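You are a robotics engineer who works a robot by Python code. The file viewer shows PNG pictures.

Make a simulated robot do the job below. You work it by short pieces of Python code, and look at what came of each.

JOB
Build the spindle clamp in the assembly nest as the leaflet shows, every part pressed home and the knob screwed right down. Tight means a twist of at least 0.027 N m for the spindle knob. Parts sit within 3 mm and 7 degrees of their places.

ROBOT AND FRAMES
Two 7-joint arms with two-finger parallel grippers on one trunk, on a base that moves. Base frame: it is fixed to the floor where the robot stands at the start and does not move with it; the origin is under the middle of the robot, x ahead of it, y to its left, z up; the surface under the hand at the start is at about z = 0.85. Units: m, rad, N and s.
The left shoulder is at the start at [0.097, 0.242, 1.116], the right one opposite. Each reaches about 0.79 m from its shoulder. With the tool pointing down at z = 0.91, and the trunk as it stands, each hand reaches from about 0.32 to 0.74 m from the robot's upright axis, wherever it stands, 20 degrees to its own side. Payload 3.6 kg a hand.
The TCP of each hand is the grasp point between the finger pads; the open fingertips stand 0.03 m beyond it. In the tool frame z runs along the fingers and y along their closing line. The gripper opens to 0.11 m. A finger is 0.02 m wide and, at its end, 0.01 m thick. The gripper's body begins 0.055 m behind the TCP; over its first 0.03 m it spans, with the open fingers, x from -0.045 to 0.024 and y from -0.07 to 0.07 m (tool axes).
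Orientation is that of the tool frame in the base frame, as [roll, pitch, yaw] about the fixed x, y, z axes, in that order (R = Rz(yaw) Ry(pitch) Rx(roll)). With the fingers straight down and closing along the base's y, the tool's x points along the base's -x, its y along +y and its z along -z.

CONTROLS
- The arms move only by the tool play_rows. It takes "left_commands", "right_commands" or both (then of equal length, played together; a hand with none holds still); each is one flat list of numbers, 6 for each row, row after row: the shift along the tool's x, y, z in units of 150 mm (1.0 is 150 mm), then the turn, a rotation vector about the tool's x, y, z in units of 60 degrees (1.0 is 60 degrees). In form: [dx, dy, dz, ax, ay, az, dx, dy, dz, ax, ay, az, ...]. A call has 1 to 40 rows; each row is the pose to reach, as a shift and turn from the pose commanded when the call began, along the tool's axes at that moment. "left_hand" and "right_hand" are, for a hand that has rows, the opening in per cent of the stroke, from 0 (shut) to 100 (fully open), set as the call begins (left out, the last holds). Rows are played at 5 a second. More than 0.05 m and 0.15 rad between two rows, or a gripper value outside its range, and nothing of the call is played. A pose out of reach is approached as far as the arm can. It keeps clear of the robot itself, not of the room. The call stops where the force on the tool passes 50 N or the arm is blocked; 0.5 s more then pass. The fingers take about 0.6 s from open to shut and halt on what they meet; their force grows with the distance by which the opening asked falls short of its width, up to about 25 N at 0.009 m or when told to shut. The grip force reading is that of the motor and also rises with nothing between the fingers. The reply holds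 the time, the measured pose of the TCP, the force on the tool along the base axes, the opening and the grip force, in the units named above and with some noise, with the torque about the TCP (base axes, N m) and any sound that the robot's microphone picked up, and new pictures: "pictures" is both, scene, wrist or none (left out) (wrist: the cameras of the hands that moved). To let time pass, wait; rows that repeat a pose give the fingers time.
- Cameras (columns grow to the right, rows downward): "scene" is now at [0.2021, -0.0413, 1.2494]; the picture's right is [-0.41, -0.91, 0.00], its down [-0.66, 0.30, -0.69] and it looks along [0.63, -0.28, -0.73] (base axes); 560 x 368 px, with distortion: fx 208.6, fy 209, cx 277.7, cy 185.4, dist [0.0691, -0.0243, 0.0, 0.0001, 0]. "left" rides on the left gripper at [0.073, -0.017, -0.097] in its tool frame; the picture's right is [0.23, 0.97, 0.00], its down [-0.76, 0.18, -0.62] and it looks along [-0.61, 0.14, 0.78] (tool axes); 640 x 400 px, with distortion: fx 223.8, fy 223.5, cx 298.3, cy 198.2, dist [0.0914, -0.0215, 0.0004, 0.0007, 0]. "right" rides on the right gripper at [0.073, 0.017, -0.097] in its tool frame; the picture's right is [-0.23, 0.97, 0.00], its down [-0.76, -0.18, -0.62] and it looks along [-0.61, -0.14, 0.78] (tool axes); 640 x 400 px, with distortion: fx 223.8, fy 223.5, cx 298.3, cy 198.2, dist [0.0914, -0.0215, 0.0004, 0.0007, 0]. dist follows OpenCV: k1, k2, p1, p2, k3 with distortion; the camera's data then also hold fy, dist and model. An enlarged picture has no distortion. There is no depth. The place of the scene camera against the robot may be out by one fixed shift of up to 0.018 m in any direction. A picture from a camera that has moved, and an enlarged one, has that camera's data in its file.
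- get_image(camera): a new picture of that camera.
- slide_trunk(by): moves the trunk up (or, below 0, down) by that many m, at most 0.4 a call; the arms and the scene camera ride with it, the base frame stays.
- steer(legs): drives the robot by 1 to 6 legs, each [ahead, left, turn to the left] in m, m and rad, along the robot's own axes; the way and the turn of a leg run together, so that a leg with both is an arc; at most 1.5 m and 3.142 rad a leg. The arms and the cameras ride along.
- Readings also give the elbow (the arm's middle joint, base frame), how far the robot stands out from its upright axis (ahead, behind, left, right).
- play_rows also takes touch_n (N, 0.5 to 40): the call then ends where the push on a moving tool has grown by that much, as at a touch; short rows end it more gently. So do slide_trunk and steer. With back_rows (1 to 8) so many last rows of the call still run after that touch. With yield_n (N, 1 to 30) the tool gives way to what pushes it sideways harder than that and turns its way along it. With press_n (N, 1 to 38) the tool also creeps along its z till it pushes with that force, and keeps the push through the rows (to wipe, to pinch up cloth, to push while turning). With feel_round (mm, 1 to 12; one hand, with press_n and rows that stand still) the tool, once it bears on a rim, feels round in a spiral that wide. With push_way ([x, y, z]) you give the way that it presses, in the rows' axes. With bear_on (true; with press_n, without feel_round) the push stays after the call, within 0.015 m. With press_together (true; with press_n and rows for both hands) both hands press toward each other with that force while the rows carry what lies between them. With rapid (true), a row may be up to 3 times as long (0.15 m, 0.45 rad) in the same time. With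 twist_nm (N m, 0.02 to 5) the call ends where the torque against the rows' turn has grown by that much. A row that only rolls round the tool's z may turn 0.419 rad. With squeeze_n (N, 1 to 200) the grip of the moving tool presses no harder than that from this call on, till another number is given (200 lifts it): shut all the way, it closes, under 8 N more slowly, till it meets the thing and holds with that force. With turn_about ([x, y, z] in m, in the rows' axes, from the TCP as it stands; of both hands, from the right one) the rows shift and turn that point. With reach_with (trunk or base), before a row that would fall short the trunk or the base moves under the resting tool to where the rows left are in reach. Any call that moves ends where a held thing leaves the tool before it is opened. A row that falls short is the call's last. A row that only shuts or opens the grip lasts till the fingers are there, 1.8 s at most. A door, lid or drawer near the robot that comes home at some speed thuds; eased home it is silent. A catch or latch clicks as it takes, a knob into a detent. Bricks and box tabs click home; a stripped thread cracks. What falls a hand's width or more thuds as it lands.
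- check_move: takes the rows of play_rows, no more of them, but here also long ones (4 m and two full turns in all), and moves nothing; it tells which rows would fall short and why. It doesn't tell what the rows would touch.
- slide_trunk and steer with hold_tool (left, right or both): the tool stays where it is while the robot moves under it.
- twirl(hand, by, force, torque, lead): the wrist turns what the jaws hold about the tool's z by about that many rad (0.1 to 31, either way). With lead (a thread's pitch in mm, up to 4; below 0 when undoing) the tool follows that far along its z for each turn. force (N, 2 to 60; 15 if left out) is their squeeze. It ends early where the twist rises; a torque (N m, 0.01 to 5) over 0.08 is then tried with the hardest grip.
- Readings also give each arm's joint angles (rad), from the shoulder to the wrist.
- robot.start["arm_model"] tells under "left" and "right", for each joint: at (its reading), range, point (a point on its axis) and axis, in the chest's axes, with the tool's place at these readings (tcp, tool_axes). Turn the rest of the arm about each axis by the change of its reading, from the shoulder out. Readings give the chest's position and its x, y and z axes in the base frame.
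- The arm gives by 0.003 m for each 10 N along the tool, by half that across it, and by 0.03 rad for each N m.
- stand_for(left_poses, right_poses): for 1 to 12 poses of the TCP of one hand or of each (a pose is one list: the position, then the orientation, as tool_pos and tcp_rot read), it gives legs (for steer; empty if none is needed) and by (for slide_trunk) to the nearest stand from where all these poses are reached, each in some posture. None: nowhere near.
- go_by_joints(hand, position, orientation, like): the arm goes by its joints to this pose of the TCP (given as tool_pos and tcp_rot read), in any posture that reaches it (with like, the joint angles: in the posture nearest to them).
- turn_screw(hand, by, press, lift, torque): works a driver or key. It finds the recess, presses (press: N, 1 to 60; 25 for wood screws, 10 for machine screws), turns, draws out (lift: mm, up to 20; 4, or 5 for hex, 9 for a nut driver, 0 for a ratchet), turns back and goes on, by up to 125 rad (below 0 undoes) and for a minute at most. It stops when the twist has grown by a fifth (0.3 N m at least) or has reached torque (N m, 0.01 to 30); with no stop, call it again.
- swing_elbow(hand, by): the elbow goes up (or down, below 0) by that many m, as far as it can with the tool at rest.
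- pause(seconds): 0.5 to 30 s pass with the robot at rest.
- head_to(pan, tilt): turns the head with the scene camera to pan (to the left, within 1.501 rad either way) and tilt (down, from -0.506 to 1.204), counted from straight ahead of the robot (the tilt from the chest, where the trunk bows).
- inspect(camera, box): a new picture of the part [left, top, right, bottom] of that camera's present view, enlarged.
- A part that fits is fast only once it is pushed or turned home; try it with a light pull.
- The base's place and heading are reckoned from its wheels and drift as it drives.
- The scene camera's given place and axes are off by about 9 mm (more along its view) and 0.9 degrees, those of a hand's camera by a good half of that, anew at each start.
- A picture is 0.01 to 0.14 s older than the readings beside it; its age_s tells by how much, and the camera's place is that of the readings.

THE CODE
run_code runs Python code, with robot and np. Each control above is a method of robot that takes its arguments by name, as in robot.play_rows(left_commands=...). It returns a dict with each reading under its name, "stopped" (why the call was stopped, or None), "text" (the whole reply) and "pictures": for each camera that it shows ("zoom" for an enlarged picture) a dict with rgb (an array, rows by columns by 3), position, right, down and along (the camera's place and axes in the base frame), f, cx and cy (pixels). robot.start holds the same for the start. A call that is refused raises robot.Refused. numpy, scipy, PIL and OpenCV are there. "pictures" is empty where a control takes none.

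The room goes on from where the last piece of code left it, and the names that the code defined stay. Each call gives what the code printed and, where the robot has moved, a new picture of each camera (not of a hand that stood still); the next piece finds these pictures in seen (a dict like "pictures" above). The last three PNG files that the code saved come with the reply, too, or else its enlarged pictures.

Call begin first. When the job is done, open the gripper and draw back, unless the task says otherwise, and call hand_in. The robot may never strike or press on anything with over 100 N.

Request:
begin()

```text
The code runs in /workdir/runs/start0.
clock: 0.0
left_tool_pos: [0.3836, 0.149, 1.1155]
left_tcp_rot: [-3.14, -0.001, 3.14]
left_wrist_force: [-0.2, 0.1, 0.1]
left_torque: [-0.01, 0.0, 0.03]
left_grip_width: 0.1102
left_gripper_force: 0.0
left_joint angles: [2.477, 0.714, -1.693, 2.075, 2.836, -1.979, 1.995]
left_elbow: [0.2967, 0.4268, 1.2752]
right_tool_pos: [0.4061, -0.2467, 1.117]
right_tcp_rot: [-3.14, 0.0, -3.142]
right_wrist_force: [-0.3, -0.6, 0.6]
right_torque: [-0.02, 0.01, 0.0]
right_grip_width: 0.1099
right_gripper_force: 0.0
right_joint angles: [2.32, 0.976, -1.545, 2.042, -1.941, 2.33, -2.864]
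right_elbow: [0.2676, -0.4812, 1.2194]
trunk travel left (down, up): [-0.233, 0.53]
robot x, y, heading: [-0.0024, -0.0003, -0.001]
stands out: [0.461, 0.27, 0.489, 0.548]
chest position: [0.0785, 0.0, 1.1199]
chest axes: [[0.9767, 0.0, -0.2145], [0.0, 1.0, 0.0], [0.2145, 0.0, 0.9767]]
head pan, tilt: [-0.421, 0.815]
at 0 s; pictures: scene, right, left
```

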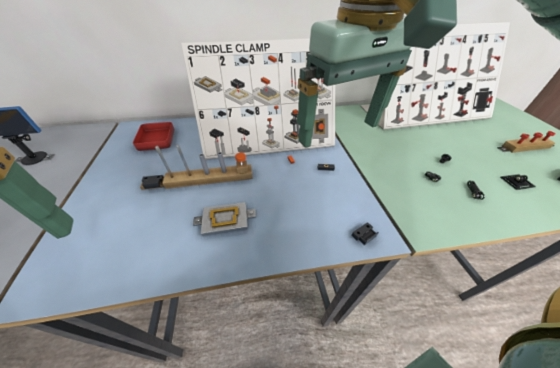

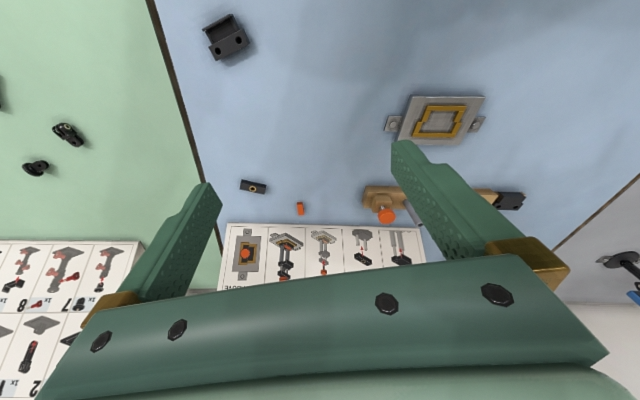

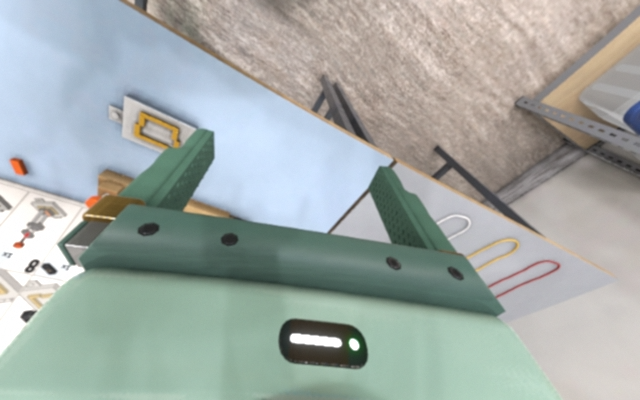

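```python
import json
print({k:(v if k!='pictures' else list(v)) for k,v in robot.start.items() if k not in('text',)})
from PIL import Image
def save(rgb,name): Image.fromarray(np.asarray(rgb).astype('uint8')).save(name)
r=robot.inspect(camera='scene',box=[180,35,345,160])
print(r.keys(), r['text'])
z=r['pictures']['zoom']; print({k:(v if k!='rgb' else v.shape) for k,v in z.items()})
save(z['rgb'],'a.png')
r=robot.inspect(camera='scene',box=[130,130,280,240])
save(r['pictures']['zoom']['rgb'],'b.png')
```

```text
{'stopped': None, 'clock': 0.0, 'left_tool_pos': [0.3836, 0.149, 1.1155], 'left_tcp_rot': [-3.14, -0.001, 3.14], 'left_wrist_force': [-0.2, 0.1, 0.1], 'left_torque': [-0.01, 0.0, 0.03], 'left_grip_width': 0.1102, 'left_gripper_force': 0.0, 'left_joint angles': [2.477, 0.714, -1.693, 2.075, 2.836, -1.979, 1.995], 'left_elbow': [0.2967, 0.4268, 1.2752], 'right_tool_pos': [0.4061, -0.2467, 1.117], 'right_tcp_rot': [-3.14, 0.0, -3.142], 'right_wrist_force': [-0.3, -0.6, 0.6], 'right_torque': [-0.02, 0.01, 0.0], 'right_grip_width': 0.1099, 'right_gripper_force': 0.0, 'right_joint angles': [2.32, 0.976, -1.545, 2.042, -1.941, 2.33, -2.864], 'right_elbow': [0.2676, -0.4812, 1.2194], 'trunk travel left (down, up)': [-0.233, 0.53], 'robot x, y, heading': [-0.0024, -0.0003, -0.001], 'stands out': [0.461, 0.27, 0.489, 0.548], 'chest position': [0.0785, 0.0, 1.1199], 'chest axes': [[0.9767, 0.0, -0.2145], [0.0, 1.0, 0.0], [0.2145, 0.0, 0.9767]], 'head pan, tilt': [-0.421, 0.815], 'pictures': ['scene', 'right', 'left'], 'arm_model': {'left': {'at': [2.47715, 0.71454, -1.69332, 2.07537, 2.83633, -1.97938, 1.99474], 'range': [[-1.15192, 2.96706], [-0.40143, 2.56563], [-2.56563, 2.56563], [0.03491, 2.51327], [-2.86234, 2.86234], [-2.86234, 2.86234], [-3.00197, 3.00197]], 'point':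 [[0.0193, 0.1737, 0.0002], [0.0193, 0.2418, 0.0002], [0.0629, 0.3031, 0.0558], [0.179, 0.4244, 0.1985], [0.2173, 0.3409, 0.2286], [0.2584, 0.1503, 0.2472], [0.2702, 0.1503, 0.1935]], 'axis': [[0.0, -1.0, 0.0], [-0.7876, 0.0, 0.6161], [-0.4654, -0.6553, -0.5949], [0.7324, 0.0923, -0.6746], [-0.2101, 0.9731, -0.0949], [-0.8785, 0.3555, 0.3192], [-0.2145, -0.0001, 0.9767]], 'slides': [False, False, False, False, False, False, False], 'tcp': [0.2992, 0.1503, 0.0616], 'tool_axes': [[-0.9767, -0.0007, -0.2145], [-0.0007, 1.0, -0.0001], [0.2145, 0.0001, -0.9767]]}, 'right': {'at': [2.31972, 0.97529, -1.54392, 2.04169, -1.94011, 2.33071, -2.86496], 'range': [[-1.15192, 2.96706], [-0.40143, 2.56563], [-2.56563, 2.56563], [0.03491, 2.51327], [-2.86234, 2.86234], [-2.86234, 2.86234], [-3.00197, 3.00197]], 'point': [[0.0193, -0.1736, 0.0002], [0.0193, -0.2417, 0.0002], [0.0578, -0.3191, 0.0359], [0.1646, -0.4836, 0.1364], [0.2141, -0.417, 0.186], [0.2802, -0.2456, 0.2539], [0.292, -0.2456, 0.2001]], 'axis': [[0.0, -1.0, 0.0], [0.6812, 0.0, -0.7321], [0.4106, -0.8279, 0.3821], [-0.6972, -0.015, 0.7167], [0.3374, 0.8753, 0.3466], [-0.1241, 0.8329, -0.5394], [0.2143, -0.0002, -0.9768]], 'slides': [False, False, False, False, False, False, False], 'tcp': [0.3209, -0.2457, 0.0683], 'tool_axes': [[-0.9768, -0.0003, -0.2143], [-0.0003, 1.0, -0.0002], [0.2143, -0.0002, -0.9768]]}}}
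dict_keys(['stopped', 'text', '3.05 times; it has an f, cx and cy of its own', 'pictures']) 3.05 times; it has an f, cx and cy of its own
{'position': array([ 0.2021, -0.0413,  1.2494]), 'right': array([-4.083e-01, -9.128e-01,  2.000e-04]), 'down': array([-0.6647,  0.2972, -0.6855]), 'along': array([ 0.6257, -0.28  , -0.7281]), 'f': 636.6, 'cx': 325.0, 'cy': 445.4, 'age_s': 0.043, 'rgb': (369, 560, 3)}
at 0 s; pictures: a.png, b.png
```

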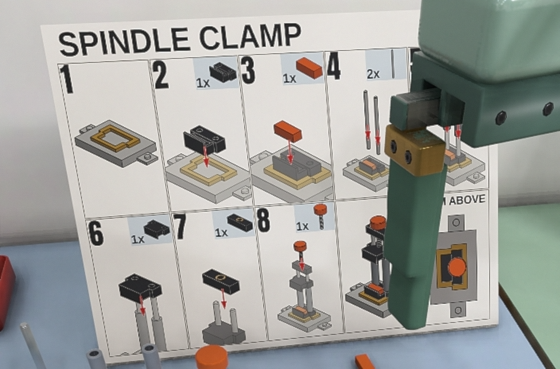

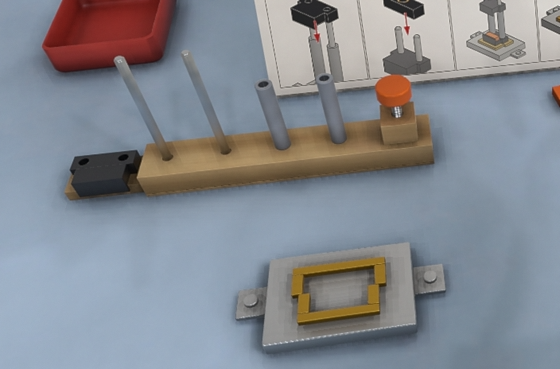

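```python
from scipy.spatial.transform import Rotation as Rot
import cv2, time
ST={'last':robot.start}
def upd(r):
    d=dict(ST['last']); d.update({k:v for k,v in r.items() if k!='pictures'}); ST['last']=d; return r
def pose(h):
    r=ST['last']; return np.array(r[h+'_tool_pos']), Rot.from_euler('xyz',r[h+'_tcp_rot']).as_matrix()
CMD={h:pose(h) for h in('left','right')}
def Rdown(yaw=0.0):
    # yaw about base z applied to the standard down pose
    return Rot.from_euler('z',yaw).as_matrix()@np.diag([-1.,1,-1])
def rows_to(p0,R0,wps,step=0.03,astep=0.12):
    rows=[];pp,Rp=p0,R0
    for p,R in wps:
        p=np.array(p,float)
        rv=Rot.from_matrix(Rp.T@R).as_rotvec()
        n=int(max(1,np.ceil(np.linalg.norm(p-pp)/step),np.ceil(np.linalg.norm(rv)/astep)))
        for i in range(1,n+1):
            q=pp+(p-pp)*i/n; Q=Rp@Rot.from_rotvec(rv*i/n).as_matrix()
            rows.append(list(R0.T@(q-p0)/0.15)+list(Rot.from_matrix(R0.T@Q).as_rotvec()/(np.pi/3)))
        pp,Rp=p,R
    return rows
def brief(r,h):
    print(h,'stop:',r.get('stopped'),'pos',r.get(h+'_tool_pos'),'rot',r.get(h+'_tcp_rot'),'F',r.get(h+'_wrist_force'),'T',r.get(h+'_torque'),'w',r.get(h+'_grip_width'),'gf',r.get(h+'_gripper_force'),'t',r.get('clock'))
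def move(h,p=None,R=None,step=0.03,astep=0.12,grip=None,hold=0,via=(),quiet=False,**kw):
    p0,R0=pose(h)
    if p is None:p=p0
    if R is None:R=R0
    rows=rows_to(p0,R0,list(via)+[(p,R)],step,astep)
    rows+= [rows[-1]]*hold
    assert len(rows)<=40,len(rows)
    a={h+'_commands':[float(x) for r in rows for x in r]}
    if grip is not None:a[h+'_hand']=grip
    r=upd(robot.play_rows(**a,**kw))
    if not quiet: brief(r,h)
    return r
r=move('right',[0.36,-0.42,1.13],Rdown(0))
print(r['text'])
r=robot.inspect(camera='scene',box=[180,35,345,160]); save(r['pictures']['zoom']['rgb'],'a.png')
```

```text
right stop: None pos [0.3888, -0.3115, 1.1223] rot [3.141, 0.0, -3.142] F [0.3, -0.2, 0.1] T [0.02, -0.03, 0.03] w 0.1099 gf 0.1 t 1.4
clock: 1.4
left_tool_pos: [0.3831, 0.1488, 1.1159]
left_tcp_rot: [-3.14, -0.001, 3.14]
left_wrist_force: [-0.3, -0.7, 1.0]
left_torque: [-0.02, -0.03, -0.02]
left_grip_width: 0.1102
left_gripper_force: 0.1
left_joint angles: [2.477, 0.714, -1.693, 2.075, 2.836, -1.979, 1.995]
left_elbow: [0.2917, 0.4264, 1.2756]
right_tool_pos: [0.3888, -0.3115, 1.1223]
right_tcp_rot: [3.141, 0.0, -3.142]
right_wrist_force: [0.3, -0.2, 0.1]
right_torque: [0.02, -0.03, 0.03]
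right_grip_width: 0.1099
right_gripper_force: 0.1
right_joint angles: [2.948, 1.08, -2.264, 2.065, -1.686, 2.087, -3.014]
right_elbow: [0.182, -0.5077, 1.2616]
right hand out of reach, approached as far as the arm can: row 3 (row 3: joint 1, 7 at its end (1 is at the shoulder); short by 0.021 m and 0.0 rad)
right joints allow a turn about the tool's z of: [6.109, 0.0]
trunk travel left (down, up): [-0.233, 0.53]
robot x, y, heading: [-0.0024, -0.0003, -0.001]
stands out: [0.442, 0.27, 0.489, 0.582]
chest position: [0.078, -0.0001, 1.1204]
chest axes: [[0.9769, -0.0001, -0.2137], [0.0001, 1.0, 0.0001], [0.2137, -0.0002, 0.9769]]
head pan, tilt: [-0.421, 0.815]
at 1 s; pictures: scene, right, a.png
```

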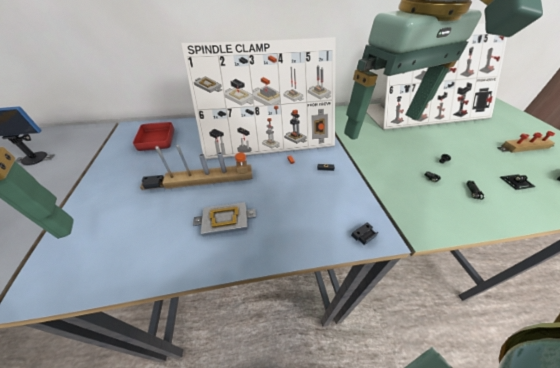

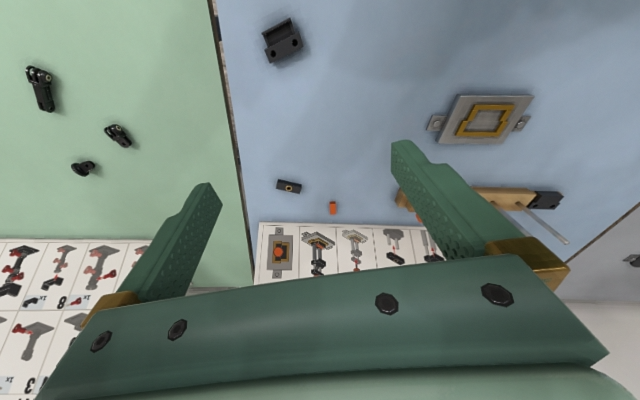

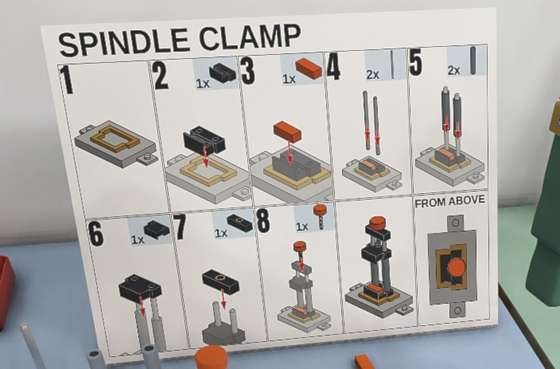

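```python
def zoom(cam,box,name=None):
    r=robot.inspect(camera=cam,box=[int(b) for b in box]); z=r['pictures']['zoom']
    if name: save(z['rgb'],name)
    return z
def sheet(cam,boxes,name,cols=2,sc=1):
    ims=[zoom(cam,b)['rgb'] for b in boxes]
    H=max(i.shape[0] for i in ims);W=max(i.shape[1] for i in ims)
    rows=(len(ims)+cols-1)//cols
    S=np.zeros((H*rows,W*cols,3),'uint8')
    for k,i in enumerate(ims): S[(k//cols)*H:(k//cols)*H+i.shape[0],(k%cols)*W:(k%cols)*W+i.shape[1]]=i
    if sc!=1:S=cv2.resize(S,None,fx=sc,fy=sc,interpolation=cv2.INTER_CUBIC)
    save(S,name)
sheet('scene',[[205,52,285,108],[260,50,340,106],[195,100,275,156],[260,96,340,152]],'a.png',sc=1.5)
```

```text
at 1 s; pictures: a.png
```

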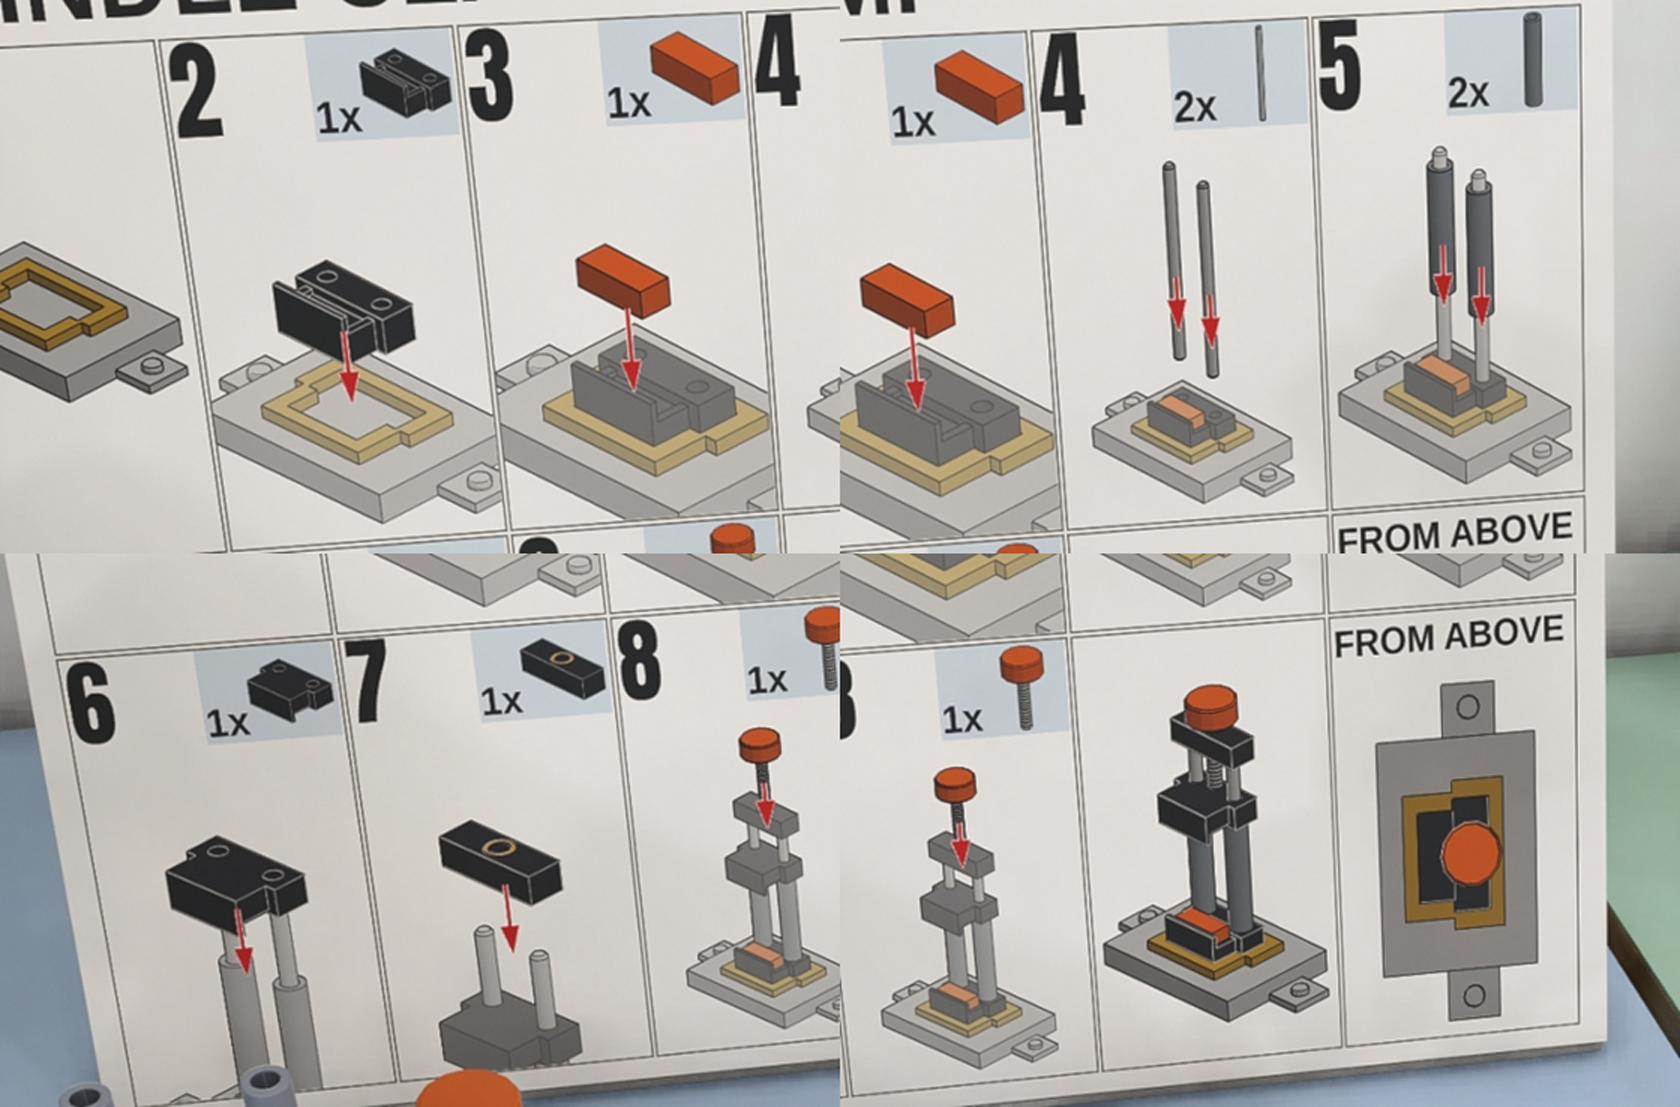

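```python
sheet('scene',[[135,140,225,200],[195,140,285,200],[275,140,365,200],[325,205,415,265],[180,188,270,248],[215,55,305,115]],'a.png',sc=1.3)
sheet('right',[[230,5,337,72],[260,165,367,232],[425,85,540,157],[470,170,577,247]],'b.png',sc=1.2)
```

```text
at 1 s; pictures: a.png, b.png
```

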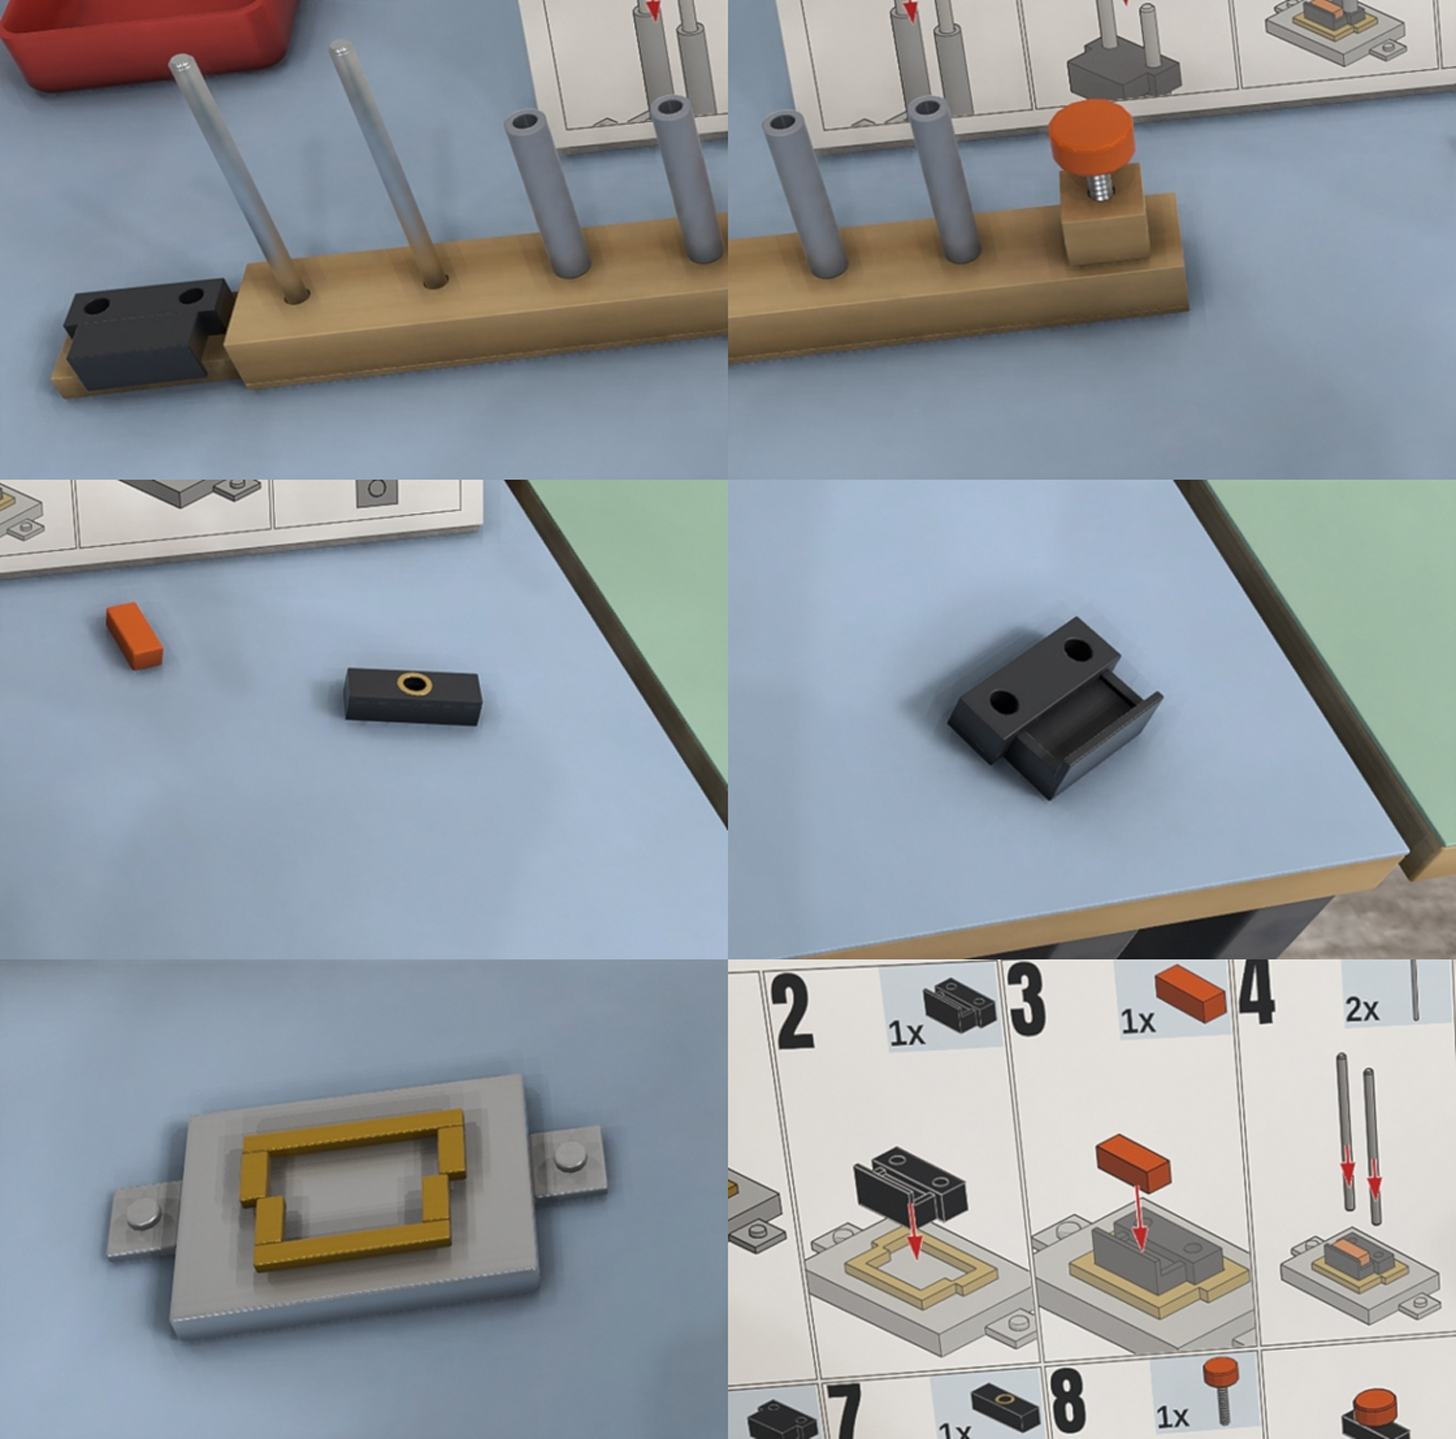

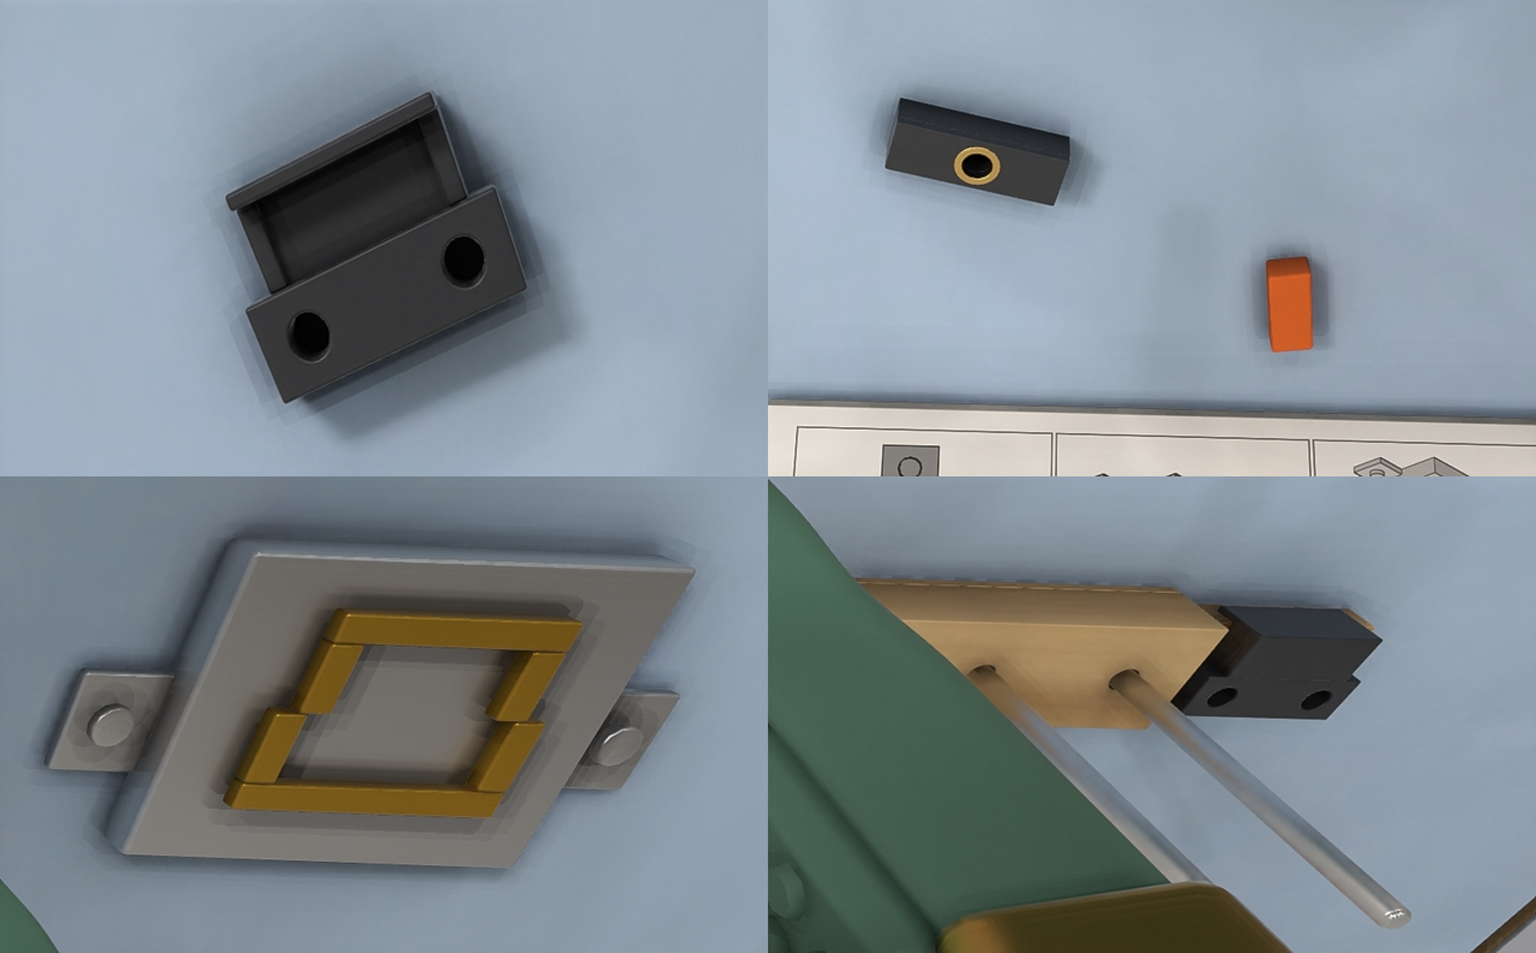

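```python
def ray(c,u,v):
    if 'dist' in c and c['dist'] is not None and np.any(np.array(c['dist'])!=0):
        K=np.array([[c['f'],0,c['cx']],[0,c.get('fy',c['f']),c['cy']],[0,0,1.]])
        x,y=cv2.undistortPointsIter(np.array([[[u,v]]],float),K,np.array(c['dist'],float),None,None,(3,100,1e-9))[0,0]
    else:
        x=(u-c['cx'])/c['f'];y=(v-c['cy'])/c.get('fy',c['f'])
    d=np.array(c['along'])+x*np.array(c['right'])+y*np.array(c['down'])
    return np.array(c['position'],float),d/np.linalg.norm(d)
def onz(c,u,v,z):
    o,d=ray(c,u,v); return o+d*(z-o[2])/d[2]
def proj(c,P):
    P=np.atleast_2d(P)-np.array(c['position'])
    M=np.array([c['right'],c['down'],c['along']]); Q=P@M.T
    if 'dist' in c and c['dist'] is not None:
        K=np.array([[c['f'],0,c['cx']],[0,c.get('fy',c['f']),c['cy']],[0,0,1.]])
        return cv2.projectPoints(Q,np.zeros(3),np.zeros(3),K,np.array(c['dist'],float))[0][:,0]
    return np.c_[c['f']*Q[:,0]/Q[:,2]+c['cx'],c['f']*Q[:,1]/Q[:,2]+c['cy']]
def tri(obs):
    A=np.zeros((3,3));b=np.zeros(3);R=[]
    for c,u,v in obs:
        o,d=ray(c,u,v);M=np.eye(3)-np.outer(d,d);A+=M;b+=M@o;R.append((o,M))
    p=np.linalg.solve(A,b);return p,[round(float(np.linalg.norm(M@(p-o)))*1000,1) for o,M in R]
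np.set_printoptions(precision=4,suppress=True,linewidth=160)
S=seen['scene'];Rr=seen['right'];R0=robot.start['pictures']['right']
print({k:v for k,v in Rr.items() if k!='rgb'})
for n,s,rr,r0 in [('base',(364,232),(283,42),(226,39)),('bar',(326,166),(289,187),(253,188)),('pad',(291,158),(333,208),(300,209)),('nest',(224,216),(484,121),(440,122)),('jaw',(152,180),(547,201),(511,202))]:
    print(n,tri([(S,*s),(Rr,*rr),(R0,*r0)]),onz(S,*s,0.86),onz(Rr,*rr,0.86))
for n,s in [('rod1',(171,176)),('rod2',(189,174)),('sl1',(206,172)),('sl2',(224,171)),('knob',(241,166)),('leafL',(203,156)),('leafR',(335,146)),('edge1',(0,324)),('edge2',(410,252))]: print(n,onz(S,*s,0.87), onz(S,*s,0.85))
```

```text
{'position': array([ 0.3141, -0.2945,  1.2189]), 'right': array([0.2275, 0.9737, 0.0009]), 'down': array([ 0.7616, -0.1785,  0.623 ]), 'along': array([ 0.6068, -0.141 , -0.7822]), 'f': 223.8, 'cx': 298.3, 'cy': 198.2, 'fy': 223.5, 'dist': array([ 0.0914, -0.0215,  0.0004,  0.0007,  0.    ]), 'model': 'radial', 'age_s': 0.038}
base (array([ 0.3413, -0.3216,  0.8403]), [8.7, 2.6, 7.2]) [ 0.3404 -0.3021  0.86  ] [ 0.3374 -0.3199  0.86  ]
bar (array([ 0.5912, -0.3841,  0.8149]), [2.7, 3.9, 6.4]) [ 0.5495 -0.3455  0.86  ] [ 0.5608 -0.3706  0.86  ]
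pad (array([ 0.6678, -0.2976,  0.821 ]), [3.3, 4.4, 5.3]) [ 0.6212 -0.272   0.86  ] [ 0.6352 -0.2937  0.86  ]
nest (array([ 0.512 , -0.0417,  0.8513]), [4.4, 2.1, 2.4]) [ 0.5001 -0.043   0.86  ] [ 0.5093 -0.046   0.86  ]
jaw (array([0.7013, 0.1003, 0.8605]), [9.7, 4.5, 5.2]) [0.6866 0.0963 0.86  ] [0.7083 0.1057 0.86  ]
rod1 [0.6705 0.0491 0.87  ] [0.6952 0.0539 0.85  ]
rod2 [0.6599 0.0067 0.87  ] [0.684  0.0092 0.85  ]
sl1 [ 0.6499 -0.0347  0.87  ] [ 0.6735 -0.0343  0.85  ]
sl2 [ 0.6346 -0.0787  0.87  ] [ 0.6574 -0.0806  0.85  ]
knob [ 0.6356 -0.1258  0.87  ] [ 0.6585 -0.1303  0.85  ]
leafL [ 0.7203 -0.0401  0.87  ] [ 0.7476 -0.04    0.85  ]
leafR [ 0.6063 -0.412   0.87  ] [ 0.6276 -0.4315  0.85  ]
edge1 [0.438  0.3103 0.87  ] [0.4504 0.3288 0.85  ]
edge2 [ 0.2693 -0.345   0.87  ] [ 0.2728 -0.3609  0.85  ]
at 1 s; pictures: none, as the robot has not moved
```

```python
def P6(p,yaw): return list(map(float,p))+list(map(float,Rot.from_matrix(Rdown(yaw)).as_euler('xyz')))
ty=np.radians(-14.5)
allp=[P6([0.341,-0.32,0.875],ty),P6([0.58,-0.38,0.875],ty-1.57),P6([0.66,-0.30,0.875],ty),P6([0.512,-0.042,0.89],ty),P6([0.512,-0.042,1.1],ty),P6([0.70,0.10,0.89],ty),P6([0.69,0.053,1.05],ty),P6([0.655,-0.13,0.92],ty)]
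print(robot.stand_for(right_poses=allp)['text'])
print(robot.stand_for(right_poses=allp[:5]+allp[7:],left_poses=allp[3:7])['text'])
r=upd(robot.head_to(pan=-0.1,tilt=1.2)); save(r['pictures']['scene']['rgb'],'a.png')
```

```text
legs: [[0.15, 0.15, 0.0]]
by: 0.0
legs: [[0.225, 0.075, 0.0], [0.0, 0.0, -0.262]]
by: 0.1
at 3 s; pictures: scene, a.png
```

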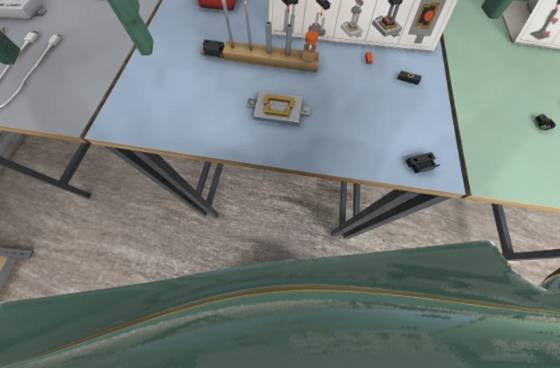

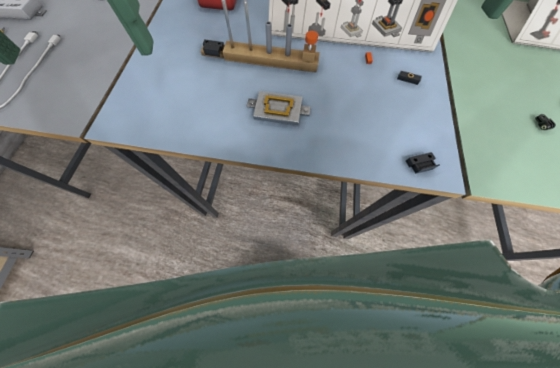

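```python
S=seen['scene']
U=np.array([np.cos(ty),np.sin(ty),0]);V=np.array([-np.sin(ty),np.cos(ty),0])
for n,s,z in [('footL',(215,216),0.02),('footR',(338,235),0.02),('cornerL',(85,140),0.84),('cornerR',(466,195),0.84),('legtopL',(115,149),0.80),('legtopR',(430,196),0.80),('other',(90,196),0.02),('shelf',(32,252),0.1)]:
    p=onz(S,*s,z);print(n,p,p@U,p@V)
p0,R0_=pose('left')
Rn=Rot.from_euler('y',np.radians(50)).as_matrix()@R0_
rows=rows_to(p0,R0_,[(p0,Rn)])
print(robot.check_move(left_commands=[float(x) for r in rows for x in r])['text'])
```

```text
footL [0.4839 0.3274 0.02  ] 0.38650712476535654 0.4380800392275426
footR [ 0.3084 -0.3583  0.02  ] 0.38826766011992647 -0.26972538896857623
cornerL [0.4575 0.3578 0.84  ] 0.35336635944691475 0.4610008934353671
cornerR [ 0.2685 -0.3629  0.84  ] 0.3508304357316704 -0.2840917413902313
legtopL [0.4582 0.3285 0.8   ] 0.3613443066286145 0.4328051802046536
legtopR [ 0.2829 -0.3301  0.8   ] 0.35656901892497905 -0.24870392367463043
other [0.6784 1.041  0.02  ] 0.39610164980946977 1.177672631329828
shelf [0.3768 1.1832 0.1   ] 0.06856223636298155 1.2398676263958317
left hand would fall short: row 1, 2, 3, 4, 5, 6, 7, 8 (row 1: joint 5 at its end (1 is at the shoulder); short by 0.001 m and 0.07 rad; another posture of the arm reaches the last pose; with reach_with the robot looks for a place from which the rows are in reach)
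at 3 s; pictures: scene
```

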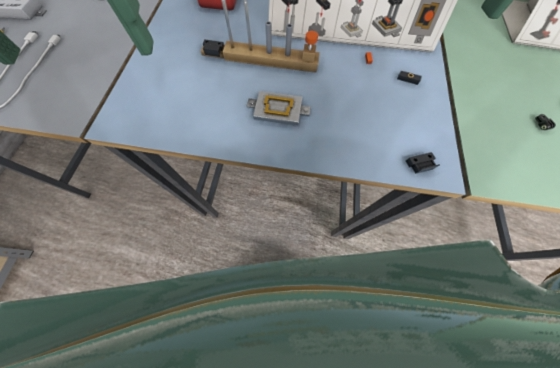

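```python
def chk(h,wps,step=0.05,astep=0.3):
    p0,R0=pose(h); rows=rows_to(p0,R0,wps,step,astep)
    t=robot.check_move(**{h+'_commands':[float(x) for r in rows for x in r]})['text']; print(t); return t
chk('left',[([0.40,0.2,1.115],Rdown(-1.2)),([0.40,0.2,1.115],Rdown(-2.4))])
```

```text
every row is in reach
at 3 s; pictures: scene
```

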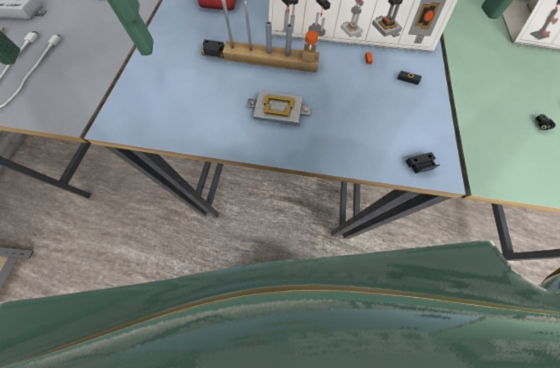

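```python
r=move('left',[0.40,0.2,1.115],Rdown(-2.4),astep=0.14)
print(r['text'])
```

```text
left stop: None pos [0.3986, 0.2013, 1.114] rot [-3.139, -0.005, 0.742] F [-0.8, -0.4, 0.2] T [-0.01, -0.02, -0.01] w 0.1102 gf 0.0 t 6.8
clock: 6.8
left_tool_pos: [0.3986, 0.2013, 1.114]
left_tcp_rot: [-3.139, -0.005, 0.742]
left_wrist_force: [-0.8, -0.4, 0.2]
left_torque: [-0.01, -0.02, -0.01]
left_grip_width: 0.1102
left_gripper_force: 0.0
left_joint angles: [2.391, 0.857, -1.628, 2.061, 2.861, -2.159, -0.408]
left_elbow: [0.2811, 0.4573, 1.2439]
right_tool_pos: [0.3886, -0.3113, 1.1224]
right_tcp_rot: [-3.14, 0.0, -3.142]
right_wrist_force: [0.2, 0.2, -0.2]
right_torque: [-0.02, 0.0, -0.01]
right_grip_width: 0.1099
right_gripper_force: 0.1
right_joint angles: [2.957, 1.077, -2.274, 2.065, -1.681, 2.08, -3.014]
right_elbow: [0.1773, -0.5053, 1.2629]
left joints allow a turn about the tool's z of: [2.618, -3.84]
trunk travel left (down, up): [-0.233, 0.53]
robot x, y, heading: [-0.0024, -0.0003, -0.001]
stands out: [0.464, 0.27, 0.522, 0.582]
chest position: [0.0767, 0.0005, 1.1207]
chest axes: [[0.9769, 0.0, -0.2135], [0.0, 1.0, 0.0], [0.2135, 0.0, 0.9769]]
head pan, tilt: [-0.098, 1.201]
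at 7 s; pictures: scene, left
```

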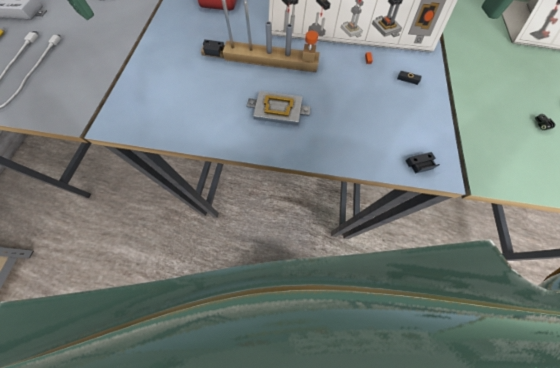

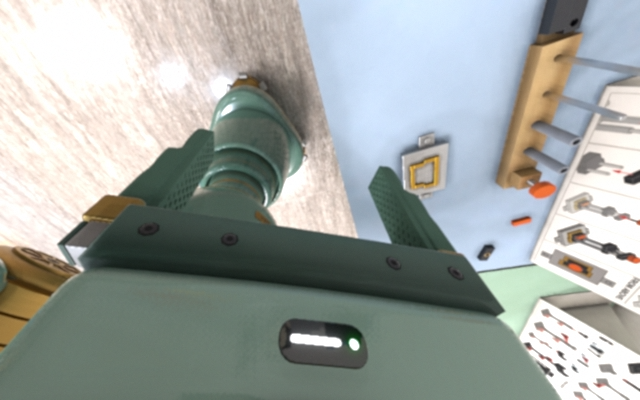

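```python
r=upd(robot.slide_trunk(by=0.1)); print(r['text'])
r=upd(robot.steer(legs=[[0.04,0.17,0.0],[0.085,0.02,0.0]],touch_n=10)); print(r['text'])
r=upd(robot.head_to(pan=-0.5,tilt=0.9))
```

```text
clock: 8.6
left_tool_pos: [0.4028, 0.201, 1.2131]
left_tcp_rot: [-3.134, -0.003, 0.745]
left_wrist_force: [0.2, -0.2, 0.5]
left_torque: [-0.02, -0.01, -0.01]
left_grip_width: 0.1102
left_gripper_force: 0.1
left_joint angles: [2.255, 0.808, -1.637, 1.937, 2.826, -2.185, -0.469]
left_elbow: [0.2635, 0.4435, 1.3409]
right_tool_pos: [0.376, -0.3111, 1.2315]
right_tcp_rot: [-3.139, 0.039, 3.132]
right_wrist_force: [1.3, -0.4, 0.0]
right_torque: [-0.01, 0.03, -0.03]
right_grip_width: 0.1099
right_gripper_force: 0.2
right_joint angles: [2.962, 0.974, -2.424, 2.002, -1.571, 1.934, -3.011]
right_elbow: [0.1407, -0.4895, 1.3887]
trunk travel left (down, up): [-0.333, 0.43]
robot x, y, heading: [-0.0023, -0.0003, -0.001]
stands out: [0.466, 0.27, 0.511, 0.567]
chest position: [0.0455, -0.0001, 1.2183]
chest axes: [[0.9925, 0.0001, -0.1221], [0.0, 1.0, 0.0002], [0.1221, -0.0002, 0.9925]]
head pan, tilt: [-0.098, 1.201]
the right hand was carried 0.012 m aside
clock: 14.8
left_tool_pos: [0.5248, 0.392, 1.2158]
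left_tcp_rot: [-3.136, -0.005, 0.746]
left_wrist_force: [-0.4, 0.1, 0.8]
left_torque: [0.04, -0.02, 0.01]
left_grip_width: 0.1102
left_gripper_force: 0.1
left_joint angles: [2.257, 0.808, -1.637, 1.937, 2.827, -2.185, -0.469]
left_elbow: [0.3899, 0.6402, 1.3422]
right_tool_pos: [0.5004, -0.1193, 1.2331]
right_tcp_rot: [-3.138, 0.043, 3.134]
right_wrist_force: [0.6, 0.4, 0.6]
right_torque: [0.0, -0.02, -0.01]
right_grip_width: 0.1099
right_gripper_force: 0.1
right_joint angles: [2.964, 0.976, -2.423, 2.005, -1.571, 1.936, -3.011]
right_elbow: [0.2678, -0.3007, 1.3939]
trunk travel left (down, up): [-0.331, 0.432]
robot x, y, heading: [0.1254, 0.1928, -0.003]
stands out: [0.464, 0.32, 0.511, 0.568]
chest position: [0.1696, 0.1912, 1.2175]
chest axes: [[0.9927, 0.0008, -0.1206], [-0.0008, 1.0, 0.0001], [0.1206, 0.0, 0.9927]]
head pan, tilt: [-0.098, 1.201]
at 16 s; pictures: scene, right, left
```

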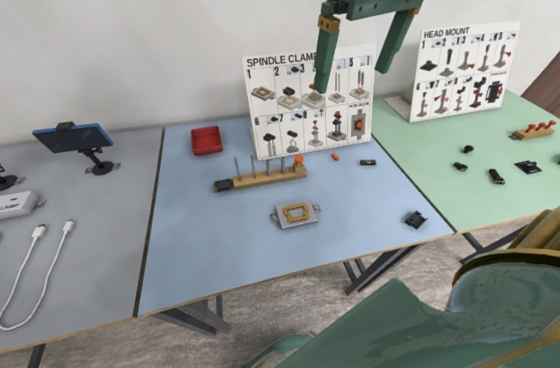

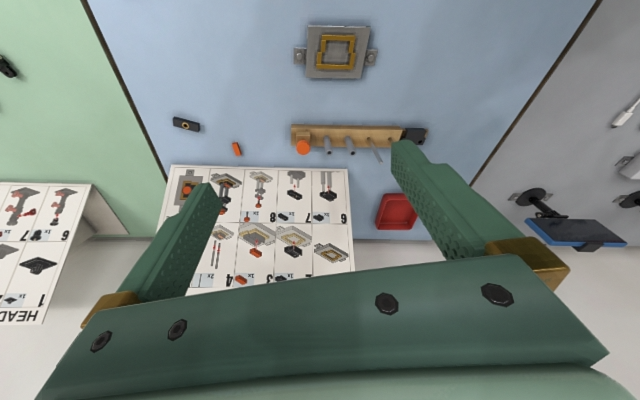

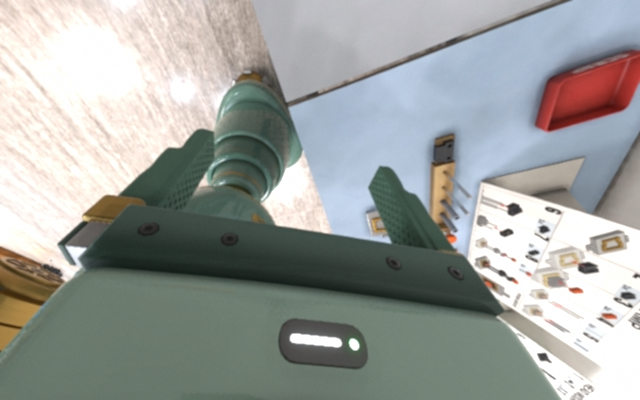

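```python
from scipy.optimize import least_squares
AM=robot.start['arm_model']
def fk(h,q,full=False):
    m=AM[h];R=np.eye(3);t=np.zeros(3);pts=[]
    for i in range(7):
        a=np.array(m['axis'][i]);p=np.array(m['point'][i]);Q=Rot.from_rotvec(a/np.linalg.norm(a)*(q[i]-m['at'][i])).as_matrix()
        pts.append(R@p+t)
        t=t+R@(p-Q@p);R=R@Q
    C=np.array(ST['last']['chest axes']).T;c=np.array(ST['last']['chest position'])
    P=c+C@(R@np.array(m['tcp'])+t);RR=C@R@np.array(m['tool_axes']).T
    return (P,RR,[c+C@p for p in pts]) if full else (P,RR)
print(fk('right',ST['last']['right_joint angles']),pose('right'))
def ik(h,p,R,q0,w=0.01):
    rg=np.array(AM[h]['range']);mid=rg.mean(1);hw=(rg[:,1]-rg[:,0])/2
    def f(q):
        P,RR=fk(h,q)
        return np.r_[(P-p)*10,Rot.from_matrix(RR@R.T).as_rotvec()*3,w*((q-mid)/hw)**3]
    s=least_squares(f,np.clip(q0,rg[:,0]+1e-3,rg[:,1]-1e-3),bounds=(rg[:,0],rg[:,1]))
    return s.x,np.linalg.norm(s.fun[:6]),np.min(np.minimum(s.x-rg[:,0],rg[:,1]-s.x))
rng=np.random.default_rng(0)
rg=np.array(AM['right']['range'])
sols=[]
for k in range(25):
    q,e,m=ik('right',np.array([0.512,-0.042,0.98]),Rdown(ty),rng.uniform(rg[:,0],rg[:,1]))
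    if e<0.01 and not any(np.linalg.norm(q-s)<0.2 for s in sols):
        sols.append(q);print(q.round(2),round(m,2),fk('right',q,True)[2][3])
```

```text
(array([ 0.4997, -0.1191,  1.2326]), array([[-0.9991,  0.0083,  0.0425],
       [ 0.0083,  1.    , -0.0028],
       [-0.0425, -0.0024, -0.9991]])) (array([ 0.5008, -0.1193,  1.2329]), array([[-0.999 ,  0.0077,  0.043 ],
       [ 0.0076,  1.    , -0.0039],
       [-0.043 , -0.0036, -0.9991]]))
[-0.86  2.36  0.68  2.2  -1.78  1.15 -2.  ] 0.2 [ 0.3974 -0.2565  1.327 ]
[ 1.78  0.99 -1.84  2.2  -2.14  1.66 -2.18] 0.32 [ 0.3841 -0.2958  1.2248]
[-0.88  2.35  0.71  2.2   1.99 -1.18  1.78] 0.22 [ 0.3968 -0.2593  1.3226]
[ 1.59  1.01 -1.62  2.2   2.02 -1.81  2.01] 0.32 [ 0.38   -0.2983  1.1952]
at 16 s; pictures: none, as the robot has not moved
```

```python
keys={'base':[0.341,-0.32,0.87],'baseH':[0.341,-0.32,0.97],'bar':[0.58,-0.38,0.87],'pad':[0.66,-0.30,0.87],'nest':[0.512,-0.042,0.885],'nestH':[0.512,-0.042,1.1],'jaw':[0.70,0.10,0.88],'rodH':[0.69,0.053,1.08],'knob':[0.655,-0.13,0.92]}
for q0 in ([1.78,0.99,-1.84,2.2,-2.14,1.66,-2.18],[1.59,1.01,-1.62,2.2,2.02,-1.81,2.01]):
    for n,p in keys.items():
        q,e,m=ik('right',np.array(p),Rdown(ty-0.8),np.array(q0)+np.array([0,0,0,0,0,0,0.8 if q0[6]<0 else -0.8]));print(n,q.round(2),round(e,3),round(m,2),fk('right',q,True)[2][3])
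```

```text
base [ 0.06  1.99 -0.98  2.12 -1.86  0.55 -1.81] 0.0 0.4 [ 0.2124 -0.3456  1.3181]
baseH [ 0.66  2.16 -1.19  2.24 -1.73  0.98 -2.19] 0.0 0.27 [ 0.1226 -0.3254  1.3498]
bar [ 1.35  1.22 -1.63  1.16 -1.92  1.39 -2.55] 0.0 0.45 [ 0.3159 -0.3334  1.1688]
pad [ 1.45  0.94 -1.72  1.   -1.91  1.42 -2.44] 0.0 0.56 [ 0.3893 -0.2857  1.1615]
nest [ 1.49  0.95 -1.82  2.09 -2.33  1.52 -1.33] 0.0 0.42 [ 0.3888 -0.2873  1.1669]
nestH [ 2.03  0.99 -1.7   2.17 -1.97  1.95 -1.55] 0.0 0.34 [ 0.3742 -0.2961  1.2758]
jaw [ 1.54  0.2  -1.82  1.02 -1.99  1.49 -1.68] 0.0 0.6 [ 0.4959 -0.0845  1.16  ]
rodH [ 1.94  0.4  -1.82  1.29 -1.87  1.81 -1.8 ] 0.0 0.75 [ 0.48   -0.1458  1.2831]
knob [ 1.61  0.86 -1.78  1.47 -2.05  1.54 -1.91] 0.0 0.78 [ 0.4136 -0.268   1.1902]
base [ 0.36  1.93 -1.18  2.11  1.58 -0.71  1.61] 0.0 0.4 [ 0.1807 -0.3523  1.2988]
baseH [ 0.93  2.11 -1.33  2.24  1.92 -1.18  1.55] 0.0 0.27 [ 0.0961 -0.3329  1.3138]
bar [ 0.83  1.15 -0.81  1.16  1.8  -1.68  1.47] 0.0 1.06 [ 0.3013 -0.3259  1.1163]
pad [ 1.07  0.89 -0.96  1.    1.74 -1.75  1.61] 0.0 0.96 [ 0.3748 -0.277   1.1035]
nest [ 1.27  0.96 -1.56  2.09  1.7  -1.68  2.72] 0.0 0.28 [ 0.3743 -0.2898  1.1335]
nestH [ 2.22  0.97 -1.93  2.17  2.42 -1.79  2.75] 0.0 0.25 [ 0.3667 -0.2917  1.3075]
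jaw [ 1.33  0.21 -1.41  1.02  1.77 -1.76  2.4 ] 0.0 0.6 [ 0.4826 -0.0866  1.111 ]
rodH [ 1.89  0.41 -1.72  1.29  2.37 -1.89  2.53] 0.0 0.48 [ 0.4821 -0.1483  1.2692]
knob [ 1.38  0.86 -1.43  1.47  1.92 -1.74  2.2 ] 0.0 0.81 [ 0.4043 -0.269   1.1502]
at 16 s; pictures: none, as the robot has not moved
```

```python
def gbj(h,p,R,like=None):
    a=dict(hand=h,position=[float(x) for x in p],orientation=[float(x) for x in Rot.from_matrix(R).as_euler('xyz')])
    if like is not None:a['like']=[float(x) for x in like]
    r=upd(robot.go_by_joints(**a));brief(r,h);print(r[h+'_joint angles']);return r
p=np.array([0.52,-0.06,1.05]);q,e,m=ik('right',p,Rdown(ty),np.array([1.78,0.99,-1.84,2.2,-2.14,1.66,-2.18]));print(q,e,m)
r=gbj('right',p,Rdown(ty),q)
for i in range(5):
    r=robot.get_image(camera='right');c=r['pictures']['right'];print(c['position'],c['along'],c['right'],list(r.keys())[:6])
for i in range(4):
    r=upd(robot.pause(seconds=0.5));brief(r,'right');print(r['robot x, y, heading'])
```

```text
[ 1.9548  1.0413 -1.7919  2.1729 -2.0276  1.8158 -2.3445] 2.382137170976771e-05 0.34037509564153856
right stop: None pos [0.5201, -0.0599, 1.0494] rot [3.139, 0.002, 2.89] F [-0.8, 0.0, 0.7] T [-0.01, -0.02, 0.0] w 0.1099 gf 0.1 t 18.3
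[1.925, 1.045, -1.766, 2.175, -2.046, 1.826, -2.349]
[ 0.4517 -0.0261  1.1471] [ 0.5541 -0.289  -0.7807] [0.464  0.8859 0.0014] ['stopped', 'text', 'taken', 'pictures']
[ 0.4517 -0.0261  1.1471] [ 0.5541 -0.289  -0.7807] [0.464  0.8859 0.0014] ['stopped', 'text', 'taken', 'pictures']
[ 0.4517 -0.0261  1.1471] [ 0.5541 -0.289  -0.7807] [0.464  0.8859 0.0014] ['stopped', 'text', 'taken', 'pictures']
[ 0.4517 -0.0261  1.1471] [ 0.5541 -0.289  -0.7807] [0.464  0.8859 0.0014] ['stopped', 'text', 'taken', 'pictures']
[ 0.4517 -0.0261  1.1471] [ 0.5541 -0.289  -0.7807] [0.464  0.8859 0.0014] ['stopped', 'text', 'taken', 'pictures']
right stop: None pos [0.5191, -0.0605, 1.0505] rot [3.139, 0.0, 2.89] F [-0.5, 0.7, -0.1] T [-0.03, -0.03, 0.01] w 0.1099 gf 0.1 t 18.8
[0.1252, 0.1928, -0.003]
right stop: None pos [0.5192, -0.0605, 1.0505] rot [3.139, 0.0, 2.89] F [0.5, -0.8, -0.4] T [-0.04, 0.0, -0.03] w 0.1099 gf 0.0 t 19.3
[0.1252, 0.1928, -0.003]
right stop: None pos [0.5191, -0.0605, 1.0505] rot [3.139, 0.0, 2.891] F [-0.3, -0.1, 0.5] T [-0.02, -0.01, 0.01] w 0.1099 gf 0.1 t 19.8
[0.1252, 0.1928, -0.003]
right stop: None pos [0.5191, -0.0605, 1.0505] rot [3.139, 0.0, 2.891] F [0.0, -0.1, -0.9] T [0.0, -0.01, 0.0] w 0.1099 gf 0.1 t 20.3
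[0.1252, 0.1928, -0.003]
at 20 s; pictures: scene, right
```

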